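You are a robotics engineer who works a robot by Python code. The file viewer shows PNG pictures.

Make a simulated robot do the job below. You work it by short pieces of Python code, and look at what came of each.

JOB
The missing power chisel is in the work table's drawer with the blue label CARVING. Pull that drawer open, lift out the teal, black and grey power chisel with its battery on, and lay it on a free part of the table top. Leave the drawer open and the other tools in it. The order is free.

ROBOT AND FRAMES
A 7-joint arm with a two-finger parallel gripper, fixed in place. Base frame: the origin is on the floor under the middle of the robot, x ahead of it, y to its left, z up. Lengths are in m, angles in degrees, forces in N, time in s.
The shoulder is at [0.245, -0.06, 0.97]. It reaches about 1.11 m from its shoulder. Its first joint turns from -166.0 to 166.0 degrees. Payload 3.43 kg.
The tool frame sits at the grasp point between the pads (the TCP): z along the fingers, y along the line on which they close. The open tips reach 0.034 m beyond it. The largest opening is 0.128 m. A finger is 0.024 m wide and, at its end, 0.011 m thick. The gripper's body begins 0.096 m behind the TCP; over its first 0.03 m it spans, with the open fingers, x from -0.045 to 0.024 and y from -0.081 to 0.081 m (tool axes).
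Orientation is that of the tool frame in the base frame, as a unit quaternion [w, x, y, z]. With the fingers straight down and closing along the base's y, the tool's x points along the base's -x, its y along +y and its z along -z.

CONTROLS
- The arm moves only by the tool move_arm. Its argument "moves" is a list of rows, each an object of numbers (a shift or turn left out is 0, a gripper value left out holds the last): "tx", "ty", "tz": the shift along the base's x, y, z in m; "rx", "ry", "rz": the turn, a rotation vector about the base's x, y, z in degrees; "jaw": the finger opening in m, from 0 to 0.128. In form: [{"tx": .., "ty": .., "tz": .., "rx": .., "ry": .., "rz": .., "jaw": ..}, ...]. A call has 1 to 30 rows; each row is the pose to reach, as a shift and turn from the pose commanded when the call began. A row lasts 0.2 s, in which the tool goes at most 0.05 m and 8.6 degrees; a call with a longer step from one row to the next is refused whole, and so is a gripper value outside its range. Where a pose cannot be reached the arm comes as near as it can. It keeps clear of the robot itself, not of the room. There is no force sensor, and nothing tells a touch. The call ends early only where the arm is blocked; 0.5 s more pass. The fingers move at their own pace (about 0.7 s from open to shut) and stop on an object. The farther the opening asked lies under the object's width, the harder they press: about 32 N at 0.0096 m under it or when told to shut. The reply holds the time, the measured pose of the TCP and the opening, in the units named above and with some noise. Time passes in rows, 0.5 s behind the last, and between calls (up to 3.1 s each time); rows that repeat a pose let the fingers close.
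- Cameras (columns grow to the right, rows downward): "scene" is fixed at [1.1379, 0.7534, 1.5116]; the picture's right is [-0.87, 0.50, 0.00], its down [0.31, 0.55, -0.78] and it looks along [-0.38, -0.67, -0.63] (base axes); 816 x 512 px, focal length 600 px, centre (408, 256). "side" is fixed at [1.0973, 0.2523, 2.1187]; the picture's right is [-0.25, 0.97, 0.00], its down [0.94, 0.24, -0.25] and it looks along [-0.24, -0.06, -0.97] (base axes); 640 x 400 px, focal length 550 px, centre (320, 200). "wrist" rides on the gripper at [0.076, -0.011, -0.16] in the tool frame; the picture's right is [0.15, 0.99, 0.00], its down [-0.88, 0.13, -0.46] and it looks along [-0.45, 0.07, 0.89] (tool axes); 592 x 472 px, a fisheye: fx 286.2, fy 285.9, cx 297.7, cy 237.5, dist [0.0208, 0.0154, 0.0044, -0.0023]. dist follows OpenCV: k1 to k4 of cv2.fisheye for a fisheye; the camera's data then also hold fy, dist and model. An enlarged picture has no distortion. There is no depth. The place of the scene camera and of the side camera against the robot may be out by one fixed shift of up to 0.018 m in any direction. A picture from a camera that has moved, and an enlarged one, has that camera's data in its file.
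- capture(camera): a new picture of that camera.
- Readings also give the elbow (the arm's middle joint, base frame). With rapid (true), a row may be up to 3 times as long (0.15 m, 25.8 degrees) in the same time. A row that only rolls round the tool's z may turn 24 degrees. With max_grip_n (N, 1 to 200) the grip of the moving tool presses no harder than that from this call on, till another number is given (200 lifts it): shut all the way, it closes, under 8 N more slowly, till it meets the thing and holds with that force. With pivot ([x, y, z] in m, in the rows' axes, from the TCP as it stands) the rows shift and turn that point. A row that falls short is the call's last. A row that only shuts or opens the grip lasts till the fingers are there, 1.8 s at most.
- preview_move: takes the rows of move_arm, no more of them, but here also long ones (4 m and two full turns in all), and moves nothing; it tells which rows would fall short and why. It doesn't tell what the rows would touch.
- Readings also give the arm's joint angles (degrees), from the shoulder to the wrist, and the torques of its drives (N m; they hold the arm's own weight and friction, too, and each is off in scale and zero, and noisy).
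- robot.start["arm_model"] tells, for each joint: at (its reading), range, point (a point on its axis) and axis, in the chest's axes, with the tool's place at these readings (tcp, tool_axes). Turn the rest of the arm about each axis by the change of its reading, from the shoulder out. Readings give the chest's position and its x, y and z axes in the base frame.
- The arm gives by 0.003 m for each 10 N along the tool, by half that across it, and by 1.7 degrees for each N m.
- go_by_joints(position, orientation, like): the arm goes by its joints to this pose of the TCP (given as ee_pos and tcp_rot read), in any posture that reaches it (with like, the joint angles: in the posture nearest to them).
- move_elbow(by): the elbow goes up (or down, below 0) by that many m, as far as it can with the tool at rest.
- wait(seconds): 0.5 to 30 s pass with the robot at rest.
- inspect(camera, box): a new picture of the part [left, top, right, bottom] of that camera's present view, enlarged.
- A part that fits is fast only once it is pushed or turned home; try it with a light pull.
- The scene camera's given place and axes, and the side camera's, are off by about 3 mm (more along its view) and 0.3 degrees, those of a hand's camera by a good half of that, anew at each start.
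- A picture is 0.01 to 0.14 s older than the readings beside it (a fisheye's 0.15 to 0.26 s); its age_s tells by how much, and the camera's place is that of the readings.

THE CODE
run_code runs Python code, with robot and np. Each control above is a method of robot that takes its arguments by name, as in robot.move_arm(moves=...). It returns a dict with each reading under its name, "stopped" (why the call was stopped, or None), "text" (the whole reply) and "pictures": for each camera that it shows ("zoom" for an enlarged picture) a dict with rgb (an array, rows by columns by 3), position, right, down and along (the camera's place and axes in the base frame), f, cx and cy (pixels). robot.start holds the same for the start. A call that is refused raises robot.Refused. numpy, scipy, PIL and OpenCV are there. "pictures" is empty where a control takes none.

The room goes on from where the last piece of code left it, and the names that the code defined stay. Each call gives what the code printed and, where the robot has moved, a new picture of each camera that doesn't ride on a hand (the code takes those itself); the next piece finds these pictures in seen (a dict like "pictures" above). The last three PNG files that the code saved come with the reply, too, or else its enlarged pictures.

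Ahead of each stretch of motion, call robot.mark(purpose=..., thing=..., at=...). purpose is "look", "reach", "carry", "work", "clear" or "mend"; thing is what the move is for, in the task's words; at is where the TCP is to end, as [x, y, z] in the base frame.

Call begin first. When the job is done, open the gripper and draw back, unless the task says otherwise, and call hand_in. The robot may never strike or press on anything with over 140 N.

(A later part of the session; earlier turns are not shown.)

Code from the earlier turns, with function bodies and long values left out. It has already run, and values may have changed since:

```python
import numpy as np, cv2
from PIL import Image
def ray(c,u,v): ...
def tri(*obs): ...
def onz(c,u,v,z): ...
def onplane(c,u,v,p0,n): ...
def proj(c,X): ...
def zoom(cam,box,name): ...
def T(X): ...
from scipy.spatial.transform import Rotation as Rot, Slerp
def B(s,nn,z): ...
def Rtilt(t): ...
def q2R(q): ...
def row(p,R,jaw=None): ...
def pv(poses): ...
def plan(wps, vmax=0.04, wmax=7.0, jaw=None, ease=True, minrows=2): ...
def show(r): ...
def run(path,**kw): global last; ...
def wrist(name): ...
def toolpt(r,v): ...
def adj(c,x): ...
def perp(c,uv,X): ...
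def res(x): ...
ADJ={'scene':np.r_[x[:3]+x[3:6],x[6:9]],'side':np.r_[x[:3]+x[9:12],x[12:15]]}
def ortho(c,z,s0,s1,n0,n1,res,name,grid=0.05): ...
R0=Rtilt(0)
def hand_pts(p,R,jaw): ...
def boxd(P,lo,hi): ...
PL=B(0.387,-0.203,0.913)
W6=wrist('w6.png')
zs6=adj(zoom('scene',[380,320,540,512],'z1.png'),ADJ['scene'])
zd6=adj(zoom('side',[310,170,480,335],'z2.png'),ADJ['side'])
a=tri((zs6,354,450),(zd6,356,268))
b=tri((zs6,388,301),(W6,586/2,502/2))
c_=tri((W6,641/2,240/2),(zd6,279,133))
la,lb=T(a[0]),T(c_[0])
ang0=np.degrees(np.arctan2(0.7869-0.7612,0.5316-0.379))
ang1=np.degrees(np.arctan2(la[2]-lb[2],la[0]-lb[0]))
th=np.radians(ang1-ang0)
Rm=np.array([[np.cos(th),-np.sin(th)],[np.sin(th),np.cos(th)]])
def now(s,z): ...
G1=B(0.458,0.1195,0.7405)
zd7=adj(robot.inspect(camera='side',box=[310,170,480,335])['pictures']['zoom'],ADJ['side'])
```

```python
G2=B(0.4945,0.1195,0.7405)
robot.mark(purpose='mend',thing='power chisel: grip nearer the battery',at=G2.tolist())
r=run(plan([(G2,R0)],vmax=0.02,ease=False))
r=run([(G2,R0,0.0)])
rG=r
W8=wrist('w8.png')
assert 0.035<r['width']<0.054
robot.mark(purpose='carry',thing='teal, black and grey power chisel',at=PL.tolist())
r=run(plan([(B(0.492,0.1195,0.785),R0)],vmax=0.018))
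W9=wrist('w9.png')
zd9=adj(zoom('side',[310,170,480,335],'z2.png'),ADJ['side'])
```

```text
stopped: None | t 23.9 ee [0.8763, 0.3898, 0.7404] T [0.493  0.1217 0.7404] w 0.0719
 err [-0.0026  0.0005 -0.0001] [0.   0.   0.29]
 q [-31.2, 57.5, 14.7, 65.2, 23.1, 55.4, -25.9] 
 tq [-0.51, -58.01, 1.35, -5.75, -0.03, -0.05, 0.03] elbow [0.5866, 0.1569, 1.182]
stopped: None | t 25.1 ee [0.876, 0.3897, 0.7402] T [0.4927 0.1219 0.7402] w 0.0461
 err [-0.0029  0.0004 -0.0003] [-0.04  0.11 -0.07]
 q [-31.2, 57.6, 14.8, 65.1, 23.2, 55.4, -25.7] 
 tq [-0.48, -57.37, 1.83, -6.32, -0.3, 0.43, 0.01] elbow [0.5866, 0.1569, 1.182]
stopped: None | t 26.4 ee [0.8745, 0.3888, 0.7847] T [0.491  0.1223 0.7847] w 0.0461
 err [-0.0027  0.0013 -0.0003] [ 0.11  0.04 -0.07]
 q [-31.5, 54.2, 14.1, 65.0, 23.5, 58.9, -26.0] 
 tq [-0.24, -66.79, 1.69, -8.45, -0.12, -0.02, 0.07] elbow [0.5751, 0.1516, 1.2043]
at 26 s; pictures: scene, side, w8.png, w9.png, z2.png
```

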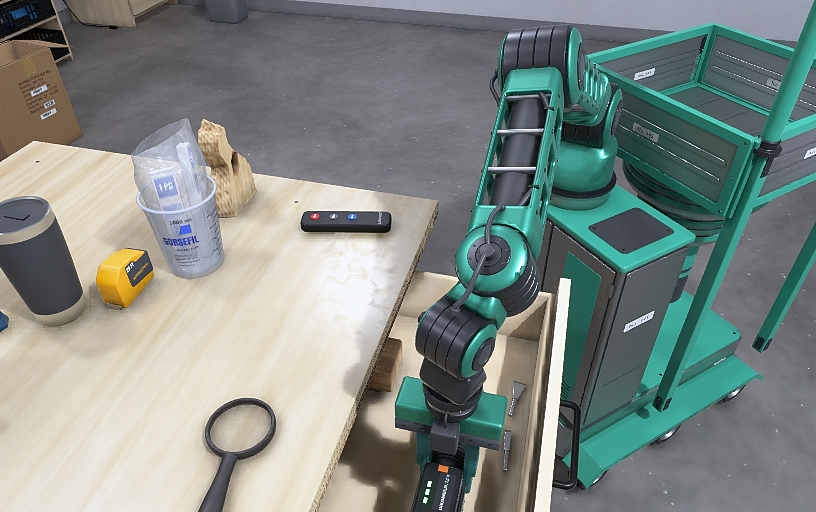

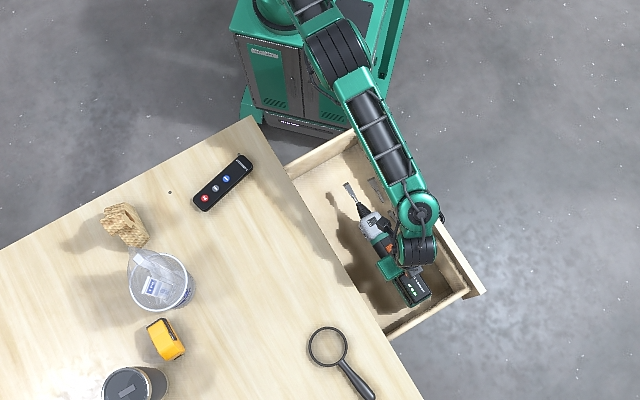

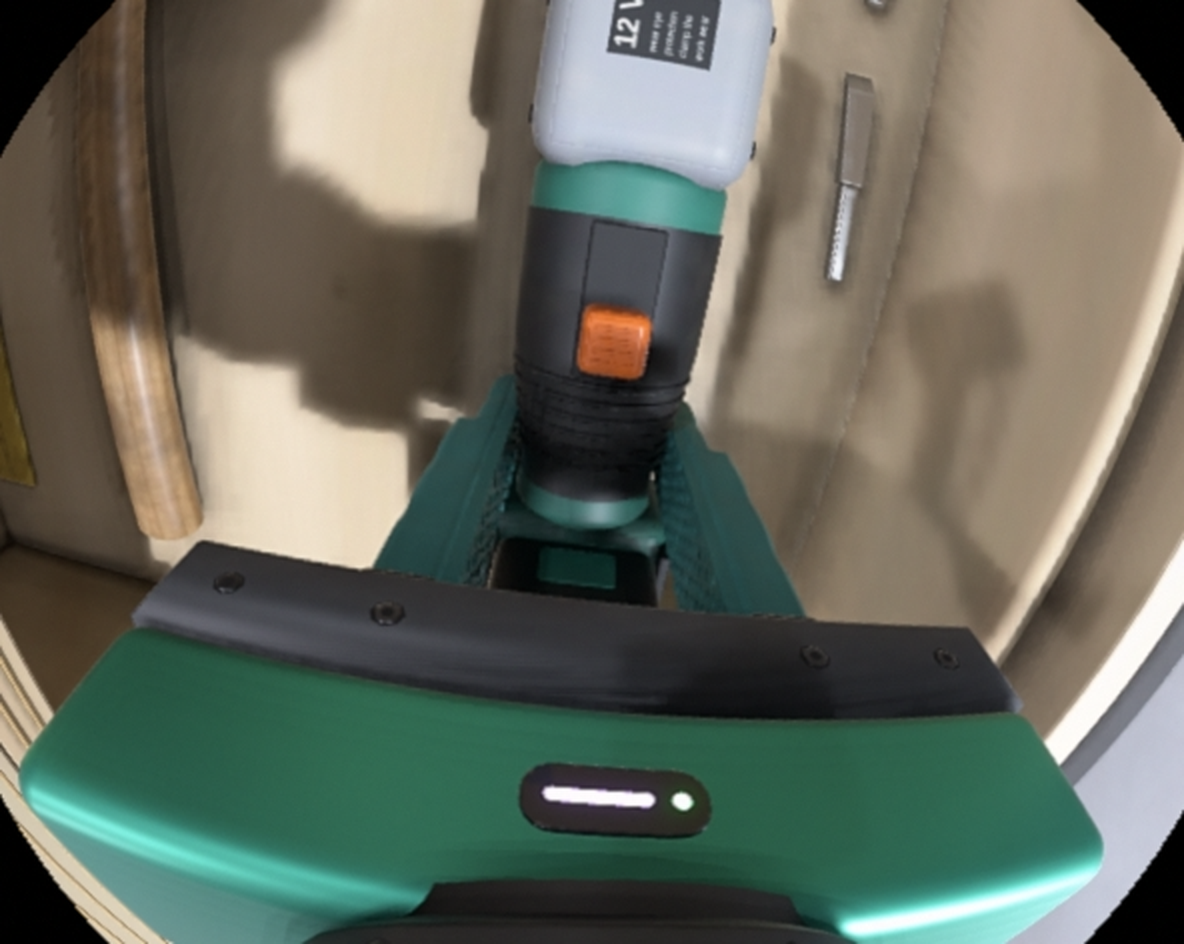

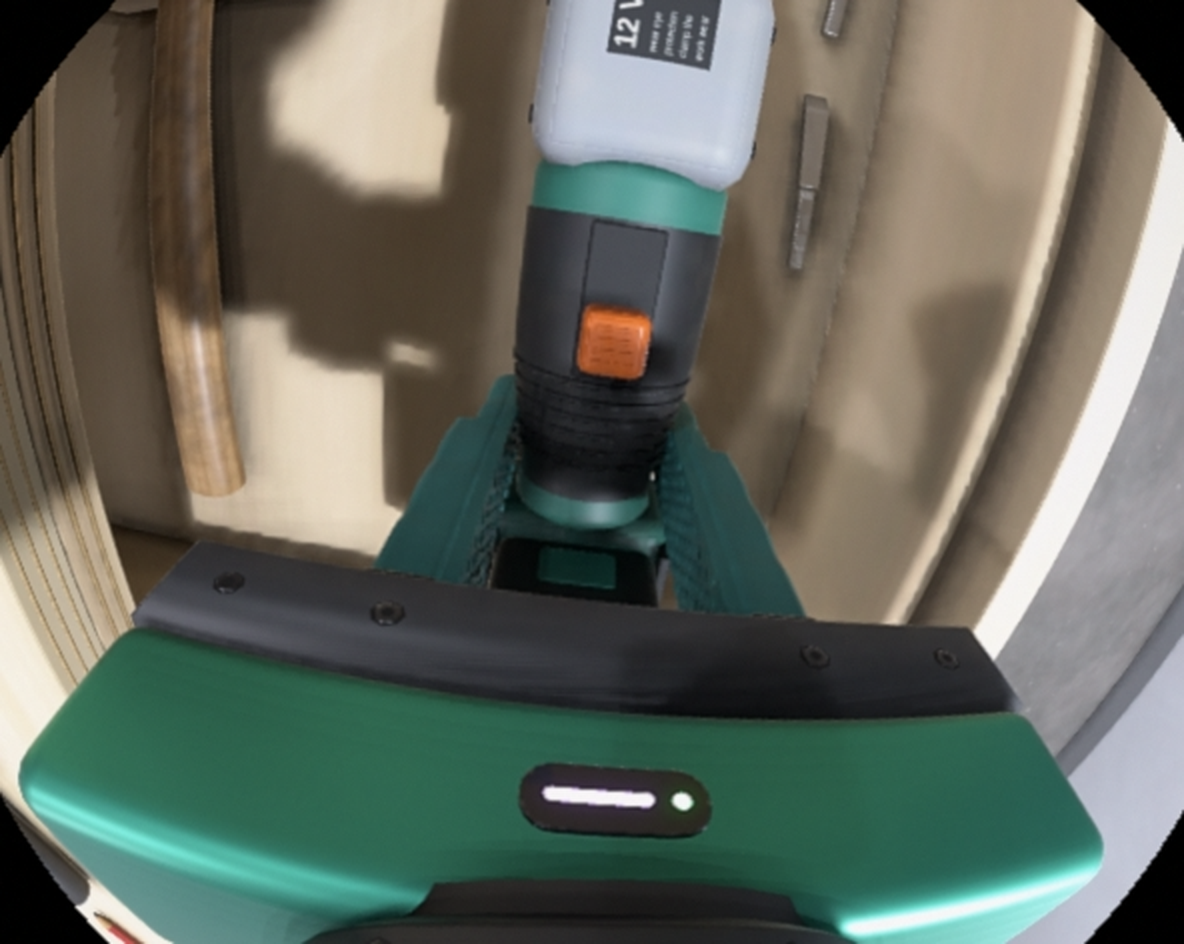

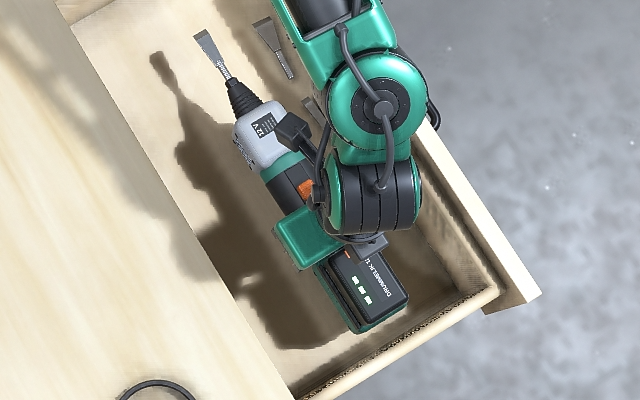

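```python
za=adj(zoom('scene',[280,175,450,245],'z1.png'),ADJ['scene'])
zb=adj(zoom('side',[160,105,270,215],'z2.png'),ADJ['side'])
def Rz(a): return Rot.from_rotvec([0,0,a],degrees=True)*R0
wps=[(B(0.487,0.118,0.885),R0),(B(0.472,0.065,0.957),Rz(-6)),(B(0.428,-0.11,0.963),Rz(-21)),(B(0.404,-0.202,0.935),Rz(-27))]
path=plan(wps,vmax=0.03,wmax=4)
print(len(path),[T(p).tolist() for p,_,_ in path])
print(robot.preview_move(moves=[row(*x) for x in path]+[row(B(0.404,-0.202,0.91),Rz(-27)),row(B(0.39,-0.19,1.02),Rz(-27))])['text'])
```

```text
18 [[0.4914, 0.12, 0.7976], [0.4903, 0.1203, 0.8219], [0.489, 0.1198, 0.8506], [0.4875, 0.1185, 0.8775], [0.485, 0.113, 0.9048], [0.4803, 0.0963, 0.9337], [0.4746, 0.0746, 0.9537], [0.4688, 0.0531, 0.9581], [0.4624, 0.0283, 0.9597], [0.4555, 0.0004, 0.961], [0.4481, -0.0292, 0.9619], [0.4407, -0.0595, 0.9626], [0.4333, -0.0891, 0.9629], [0.4262, -0.1169, 0.9628], [0.4193, -0.1438, 0.9579], [0.4123, -0.1704, 0.9486], [0.4068, -0.1915, 0.9396], [0.404, -0.202, 0.935]]
every row is in reach
at 26 s; pictures: scene, side, z1.png, z2.png
```

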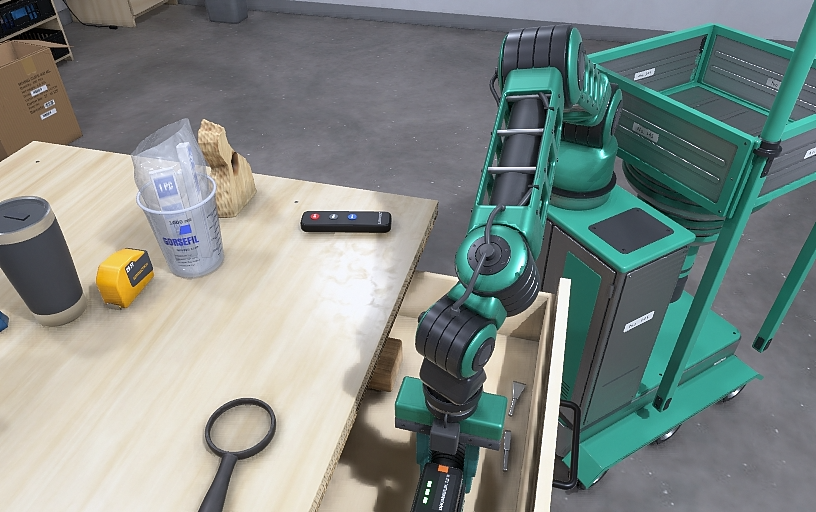

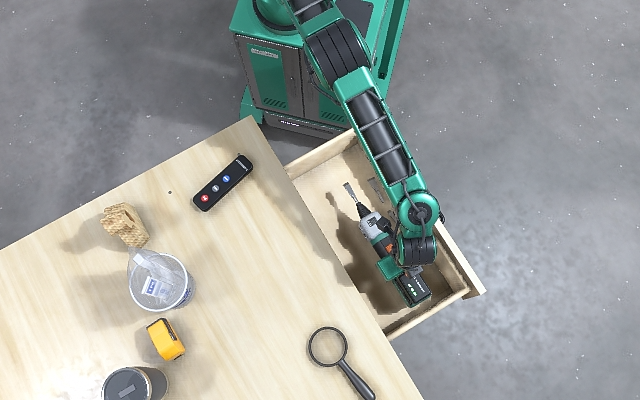

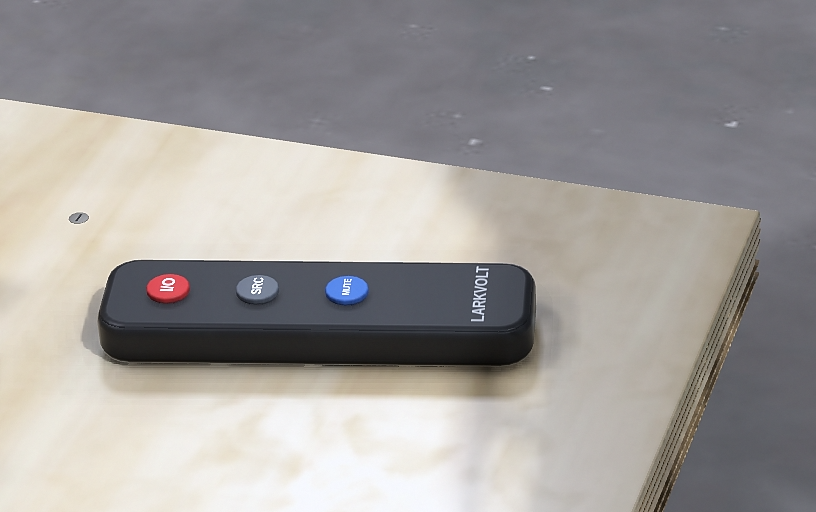

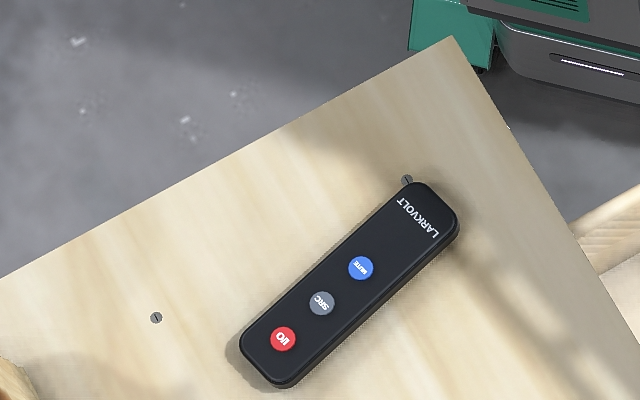

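```python
print('screw',tri((za,78.5,218),(zb,156,317.5)),'corner',tri((za,759,211),(zb,452,35)))
robot.mark(purpose='carry',thing='teal, black and grey power chisel',at=B(0.404,-0.202,0.914).tolist())
r=run(path)
W10=wrist('w10.png')
zs10=adj(zoom('scene',[130,220,400,440],'z1.png'),ADJ['scene'])
zd10=adj(zoom('side',[170,190,350,370],'z2.png'),ADJ['side'])
```

```text
screw (array([ 0.856 , -0.1778,  0.8758]), [0.0005, 0.0005]) corner (array([ 0.62  , -0.0477,  0.8758]), [0.0001, 0.0001])
stopped: None | t 31.1 ee [1.0424, 0.1008, 0.9344] T [ 0.4041 -0.1995  0.9344] w 0.0461
 err [-0.0017  0.0018 -0.0006] [-0.24  0.08  0.06]
 q [-13.5, 55.2, 2.8, 40.0, 25.8, 83.6, -29.0] 
 tq [-0.98, -70.7, -0.58, -9.78, -0.07, 0.14, 0.0] elbow [0.6337, 0.0358, 1.1978]
at 31 s; pictures: scene, side, w10.png, z1.png, z2.png
```

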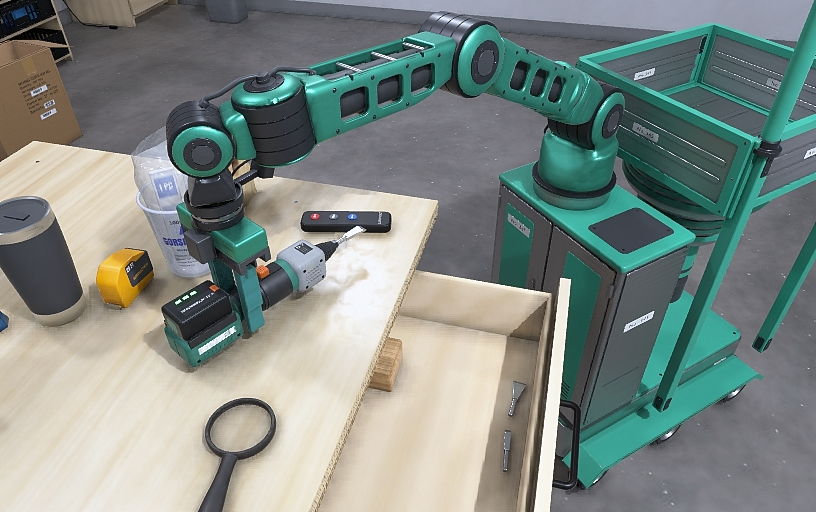

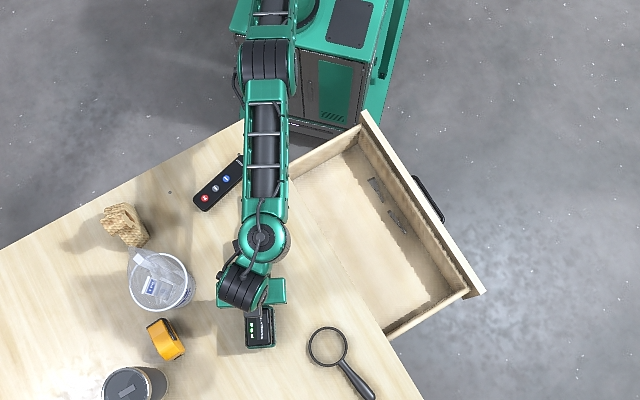

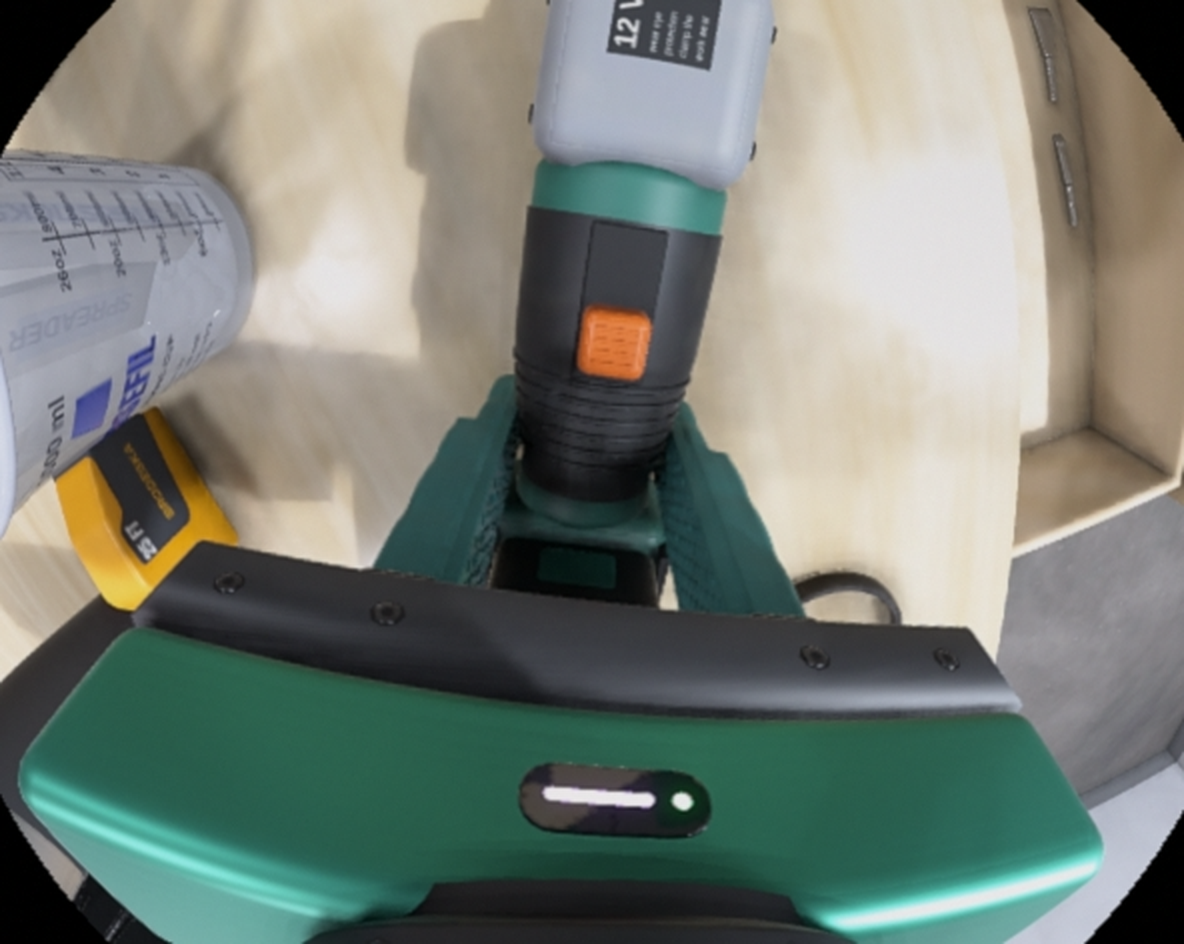

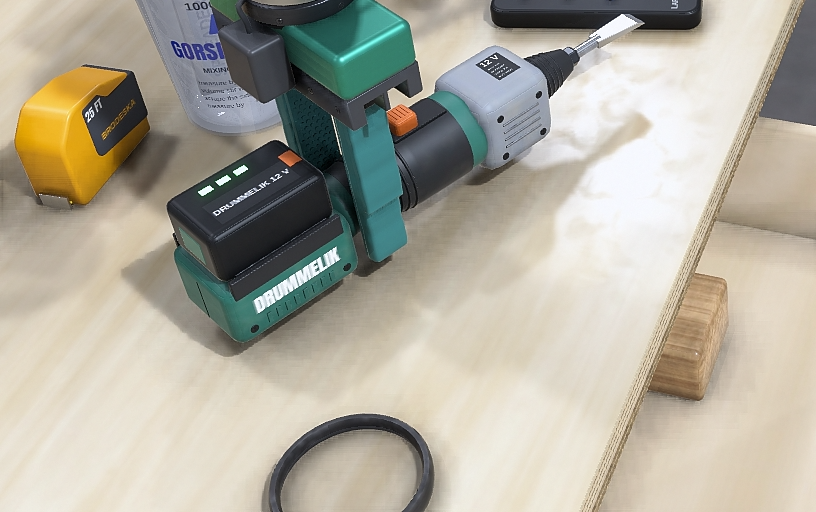

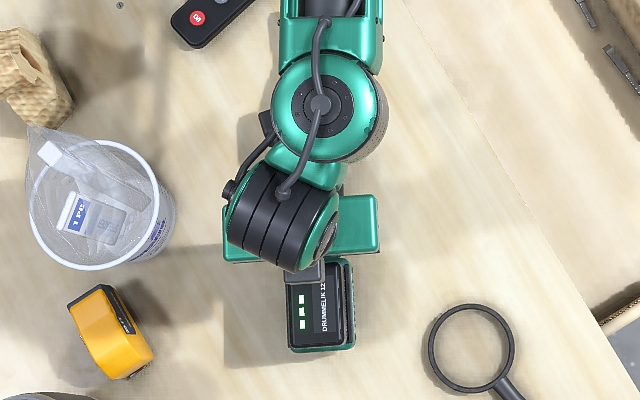

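```python
X,er=tri((zs10,222,181),(zd10,301,312)); print('mid led',T(X),er)
PL=B(0.404,-0.202,0.9152)
r=run(plan([(PL,Rz(-27))],vmax=0.007,ease=False))
W11=wrist('w11.png')
zs11=adj(zoom('scene',[130,220,400,440],'z1.png'),ADJ['scene'])
zd11=adj(robot.inspect(camera='side',box=[170,190,350,370])['pictures']['zoom'],ADJ['side'])
```

```text
mid led [ 0.4575 -0.2424  0.9785] [0.0006, 0.0006]
stopped: None | t 32.2 ee [1.0426, 0.0993, 0.9148] T [ 0.4031 -0.2007  0.9148] w 0.0461
 err [-0.0015  0.0003 -0.0004] [-0.13  0.09  0.06]
 q [-12.8, 55.3, 4.6, 42.6, 26.2, 80.7, -29.0] 
 tq [-0.88, -69.01, -0.87, -9.37, 0.09, 0.05, -0.01] elbow [0.6332, 0.0314, 1.1956]
at 32 s; pictures: scene, side, w11.png, z1.png
```

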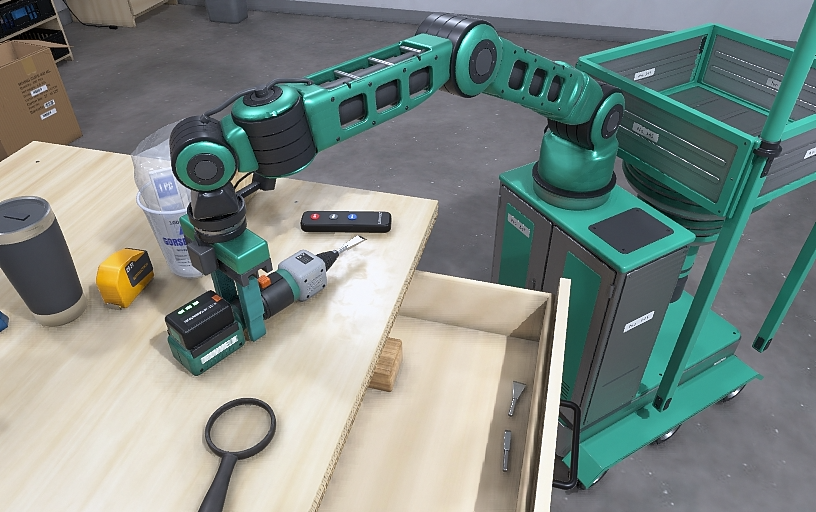

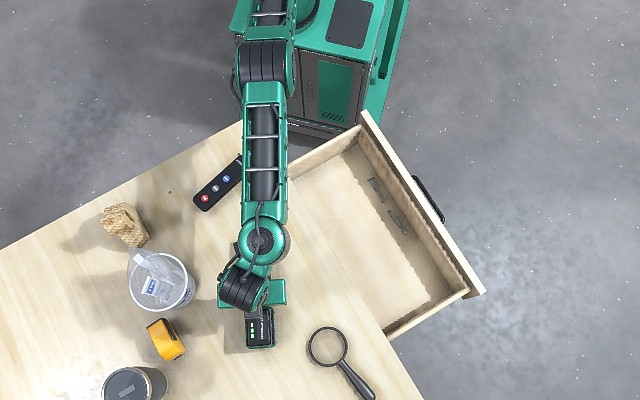

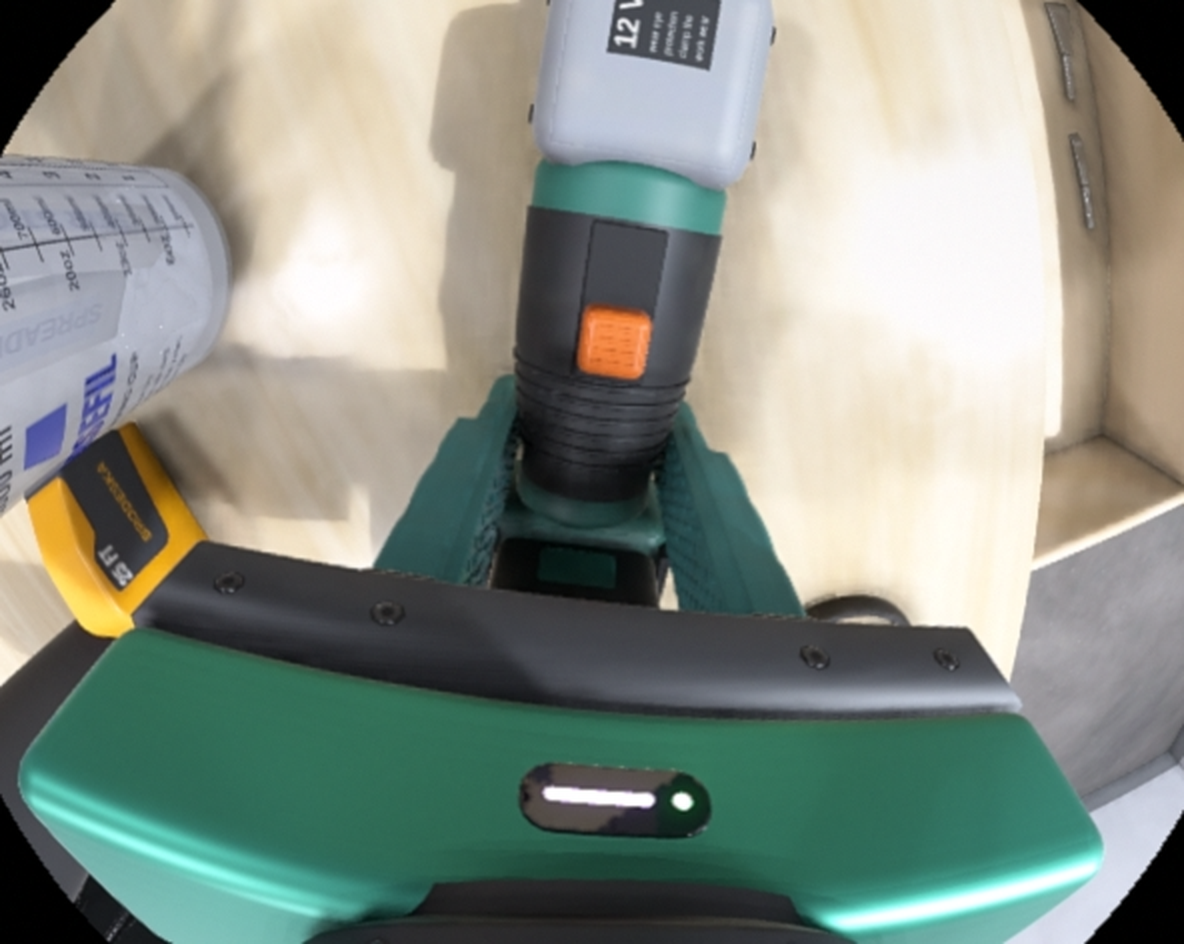

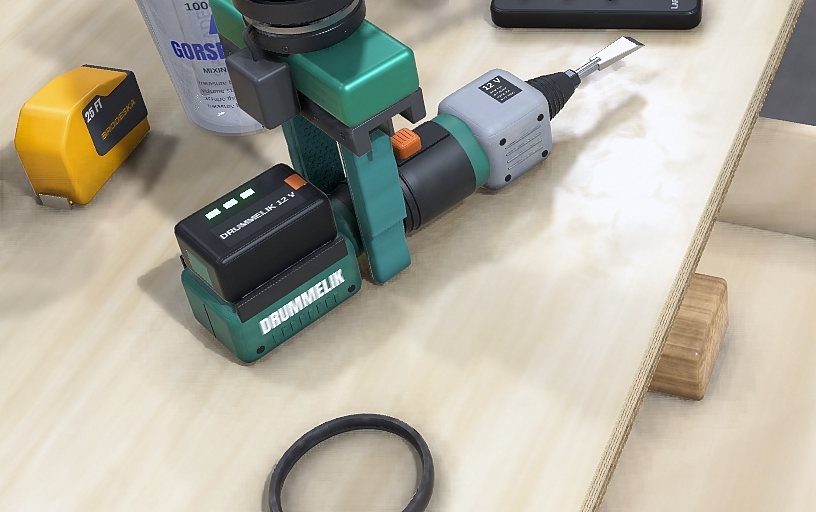

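```python
def leds(c):
    im=c['rgb'].astype(int); m=((im[...,1]>235)&(im[...,0]>200)&(im[...,2]>200)).astype(np.uint8)
    gl=((im[...,1]-im[...,0]>25)&(im[...,1]-im[...,2]>20)).astype(np.uint8)
    k,lab,st,ce=cv2.connectedComponentsWithStats(m); o=[]
    for i in range(1,k):
        if 12<st[i,4]<400:
            ring=cv2.dilate((lab==i).astype(np.uint8),np.ones((7,7)))-(lab==i)
            if gl[ring>0].mean()>0.25 and im[ring>0].mean()<140: o.append(ce[i].round(1))
    return o
for nm,a,b in (('hover',zs10,zd10),('now',zs11,zd11)):
    la,lb=leds(a),leds(b); print(nm,la,lb)
    la=[p for p in la if p[1]<230];
    if len(la)==3 and len(lb)==3: print([T(tri((a,*p),(b,*q))[0]) for p,q in zip(la,lb)])
tq=[]
for i in range(6):
    rr=robot.inspect(camera='scene',box=[160,330,260,390])
    if 'joint torques' in rr: tq.append(rr['joint torques'])
print(np.round(np.mean(tq,0),2) if tq else rr.keys(),np.round(np.std(tq,0),2) if tq else '')
Image.fromarray(rr['pictures']['zoom']['rgb']).save('z1.png')
```

```text
hover [] [array([301.4, 311.3])]
now [] [array([302.4, 311.5])]
dict_keys(['stopped', 'text', '8.16 times; it has an f, cx and cy of its own', 'pictures'])
at 32 s; pictures: z1.png
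```

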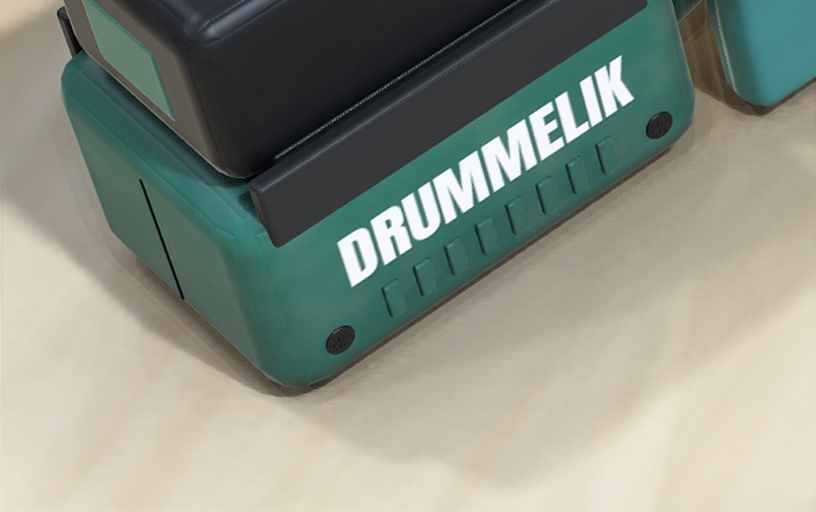

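```python
print('led',T(tri((zs11,230,204),(zd11,302.4,311.5))[0]))
PL2=B(0.404,-0.202,0.913)
robot.mark(purpose='carry',thing='teal, black and grey power chisel',at=PL2.tolist())
r=run([(PL2,Rz(-27),None)])
END=B(0.30,-0.07,1.12)
robot.mark(purpose='clear',thing='teal, black and grey power chisel',at=END.tolist())
r=run([(PL2,Rz(-27),0.082)])
assert r['width']>0.075
path=plan([(B(0.401,-0.199,1.01),Rz(-27)),(END,Rz(-27))],vmax=0.04,jaw=lambda N:[None]*5+[0.128]*(N-5))
print([T(p).tolist() for p,_,_ in path])
r=run(path)
zs12=adj(zoom('scene',[90,190,420,440],'z1.png'),ADJ['scene'])
zs13=zoom('scene',[320,260,600,512],'z2.png')
W12=wrist('w12.png')
```

```text
led [ 0.4564 -0.243   0.9594]
stopped: None | t 32.5 ee [1.0427, 0.0994, 0.9148] T [ 0.4033 -0.2007  0.9148] w 0.0461
 err [-0.0014  0.0004  0.0018] [0.08 0.24 0.17]
 q [-12.7, 55.4, 4.7, 42.4, 26.1, 80.7, -29.0] 
 tq [-0.69, -64.79, -0.83, -8.55, 0.07, -0.28, 0.05] elbow [0.6336, 0.0302, 1.1952]
stopped: None | t 33.3 ee [1.0403, 0.1001, 0.9132] T [ 0.4021 -0.1985  0.9132] w 0.0821
 err [-0.0038  0.0011  0.0002] [-0.04  0.23  0.17]
 q [-12.7, 55.4, 4.7, 42.7, 26.1, 80.5, -29.0] 
 tq [-0.61, -58.24, -0.07, -6.66, -0.02, -0.01, -0.05] elbow [0.6336, 0.0302, 1.1952]
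[[0.4039, -0.2019, 0.929], [0.4033, -0.2014, 0.9597], [0.402, -0.2, 0.9938], [0.3995, -0.1973, 1.0211], [0.3912, -0.1869, 1.0458], [0.3768, -0.1686, 1.0687], [0.3571, -0.1434, 1.0888], [0.3332, -0.1126, 1.1055], [0.3115, -0.0848, 1.1159], [0.3, -0.07, 1.12]]
stopped: None | t 35.8 ee [0.8735, 0.1193, 1.1188] T [ 0.2986 -0.0664  1.1188] w 0.1279
 err [-0.0036  0.0015 -0.0012] [ 0.13 -0.09  0.17]
 q [-18.0, 26.7, 4.6, 65.8, 34.0, 85.9, -30.4] 
 tq [-0.75, -41.98, -0.75, -7.16, -0.08, 0.07, 0.0] elbow [0.4771, 0.0206, 1.359]
at 36 s; pictures: scene, side, z1.png, z2.png, w12.png
```

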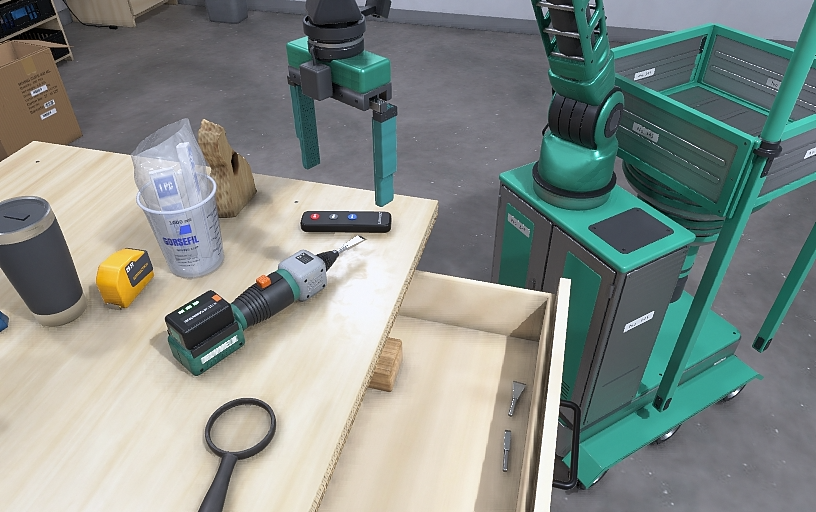

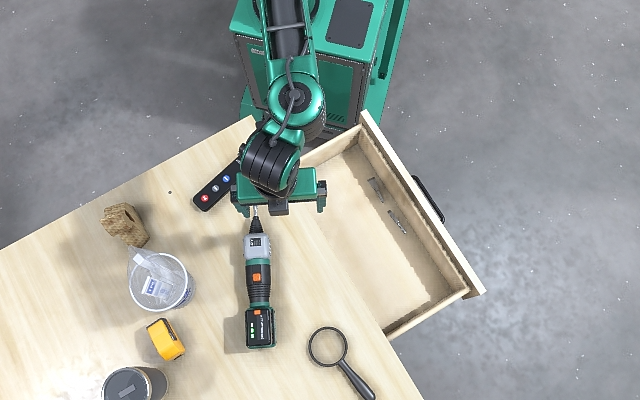

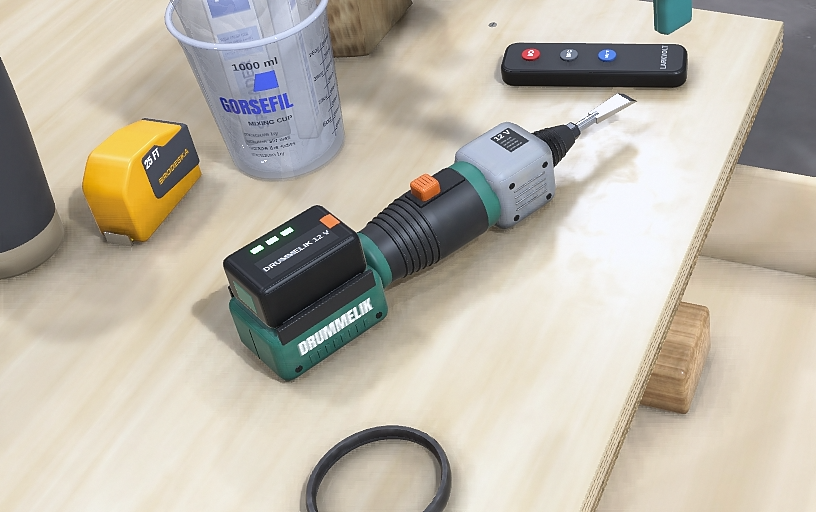

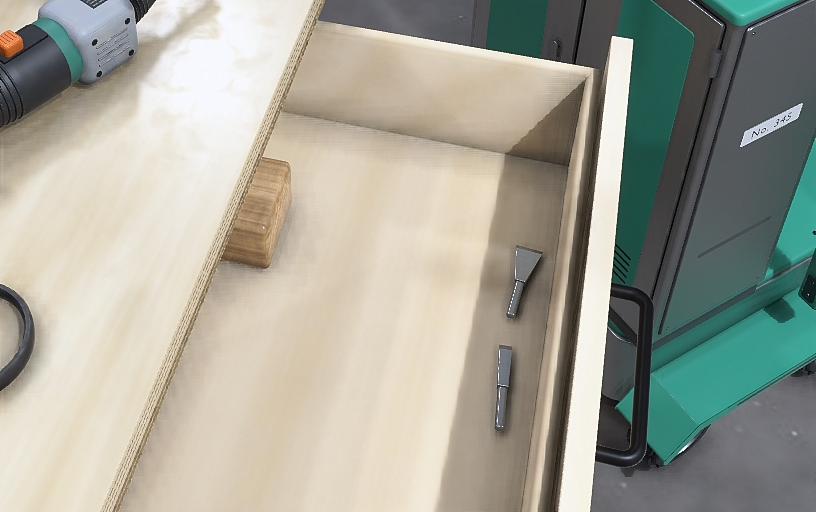

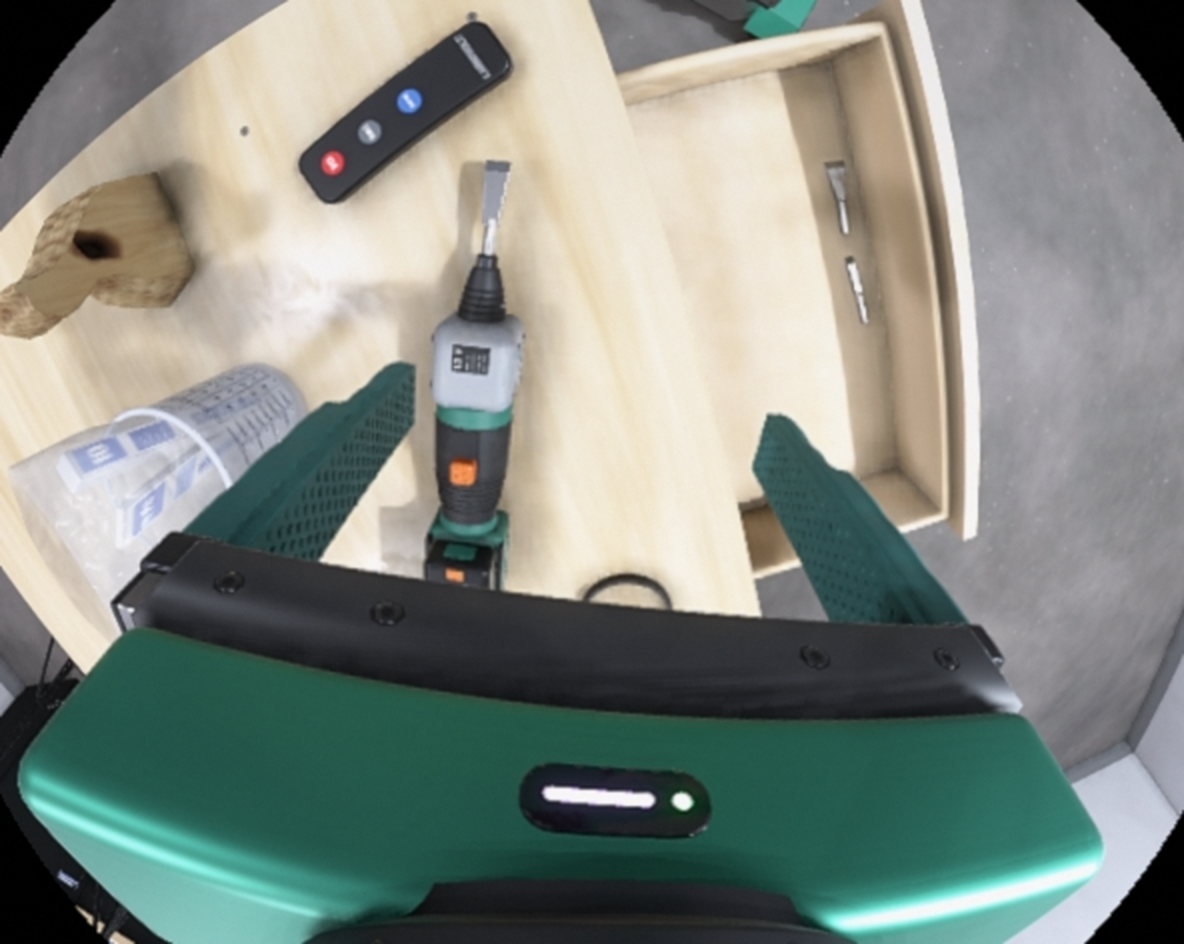

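Request:
hand_in()

```text
Handed in.
```

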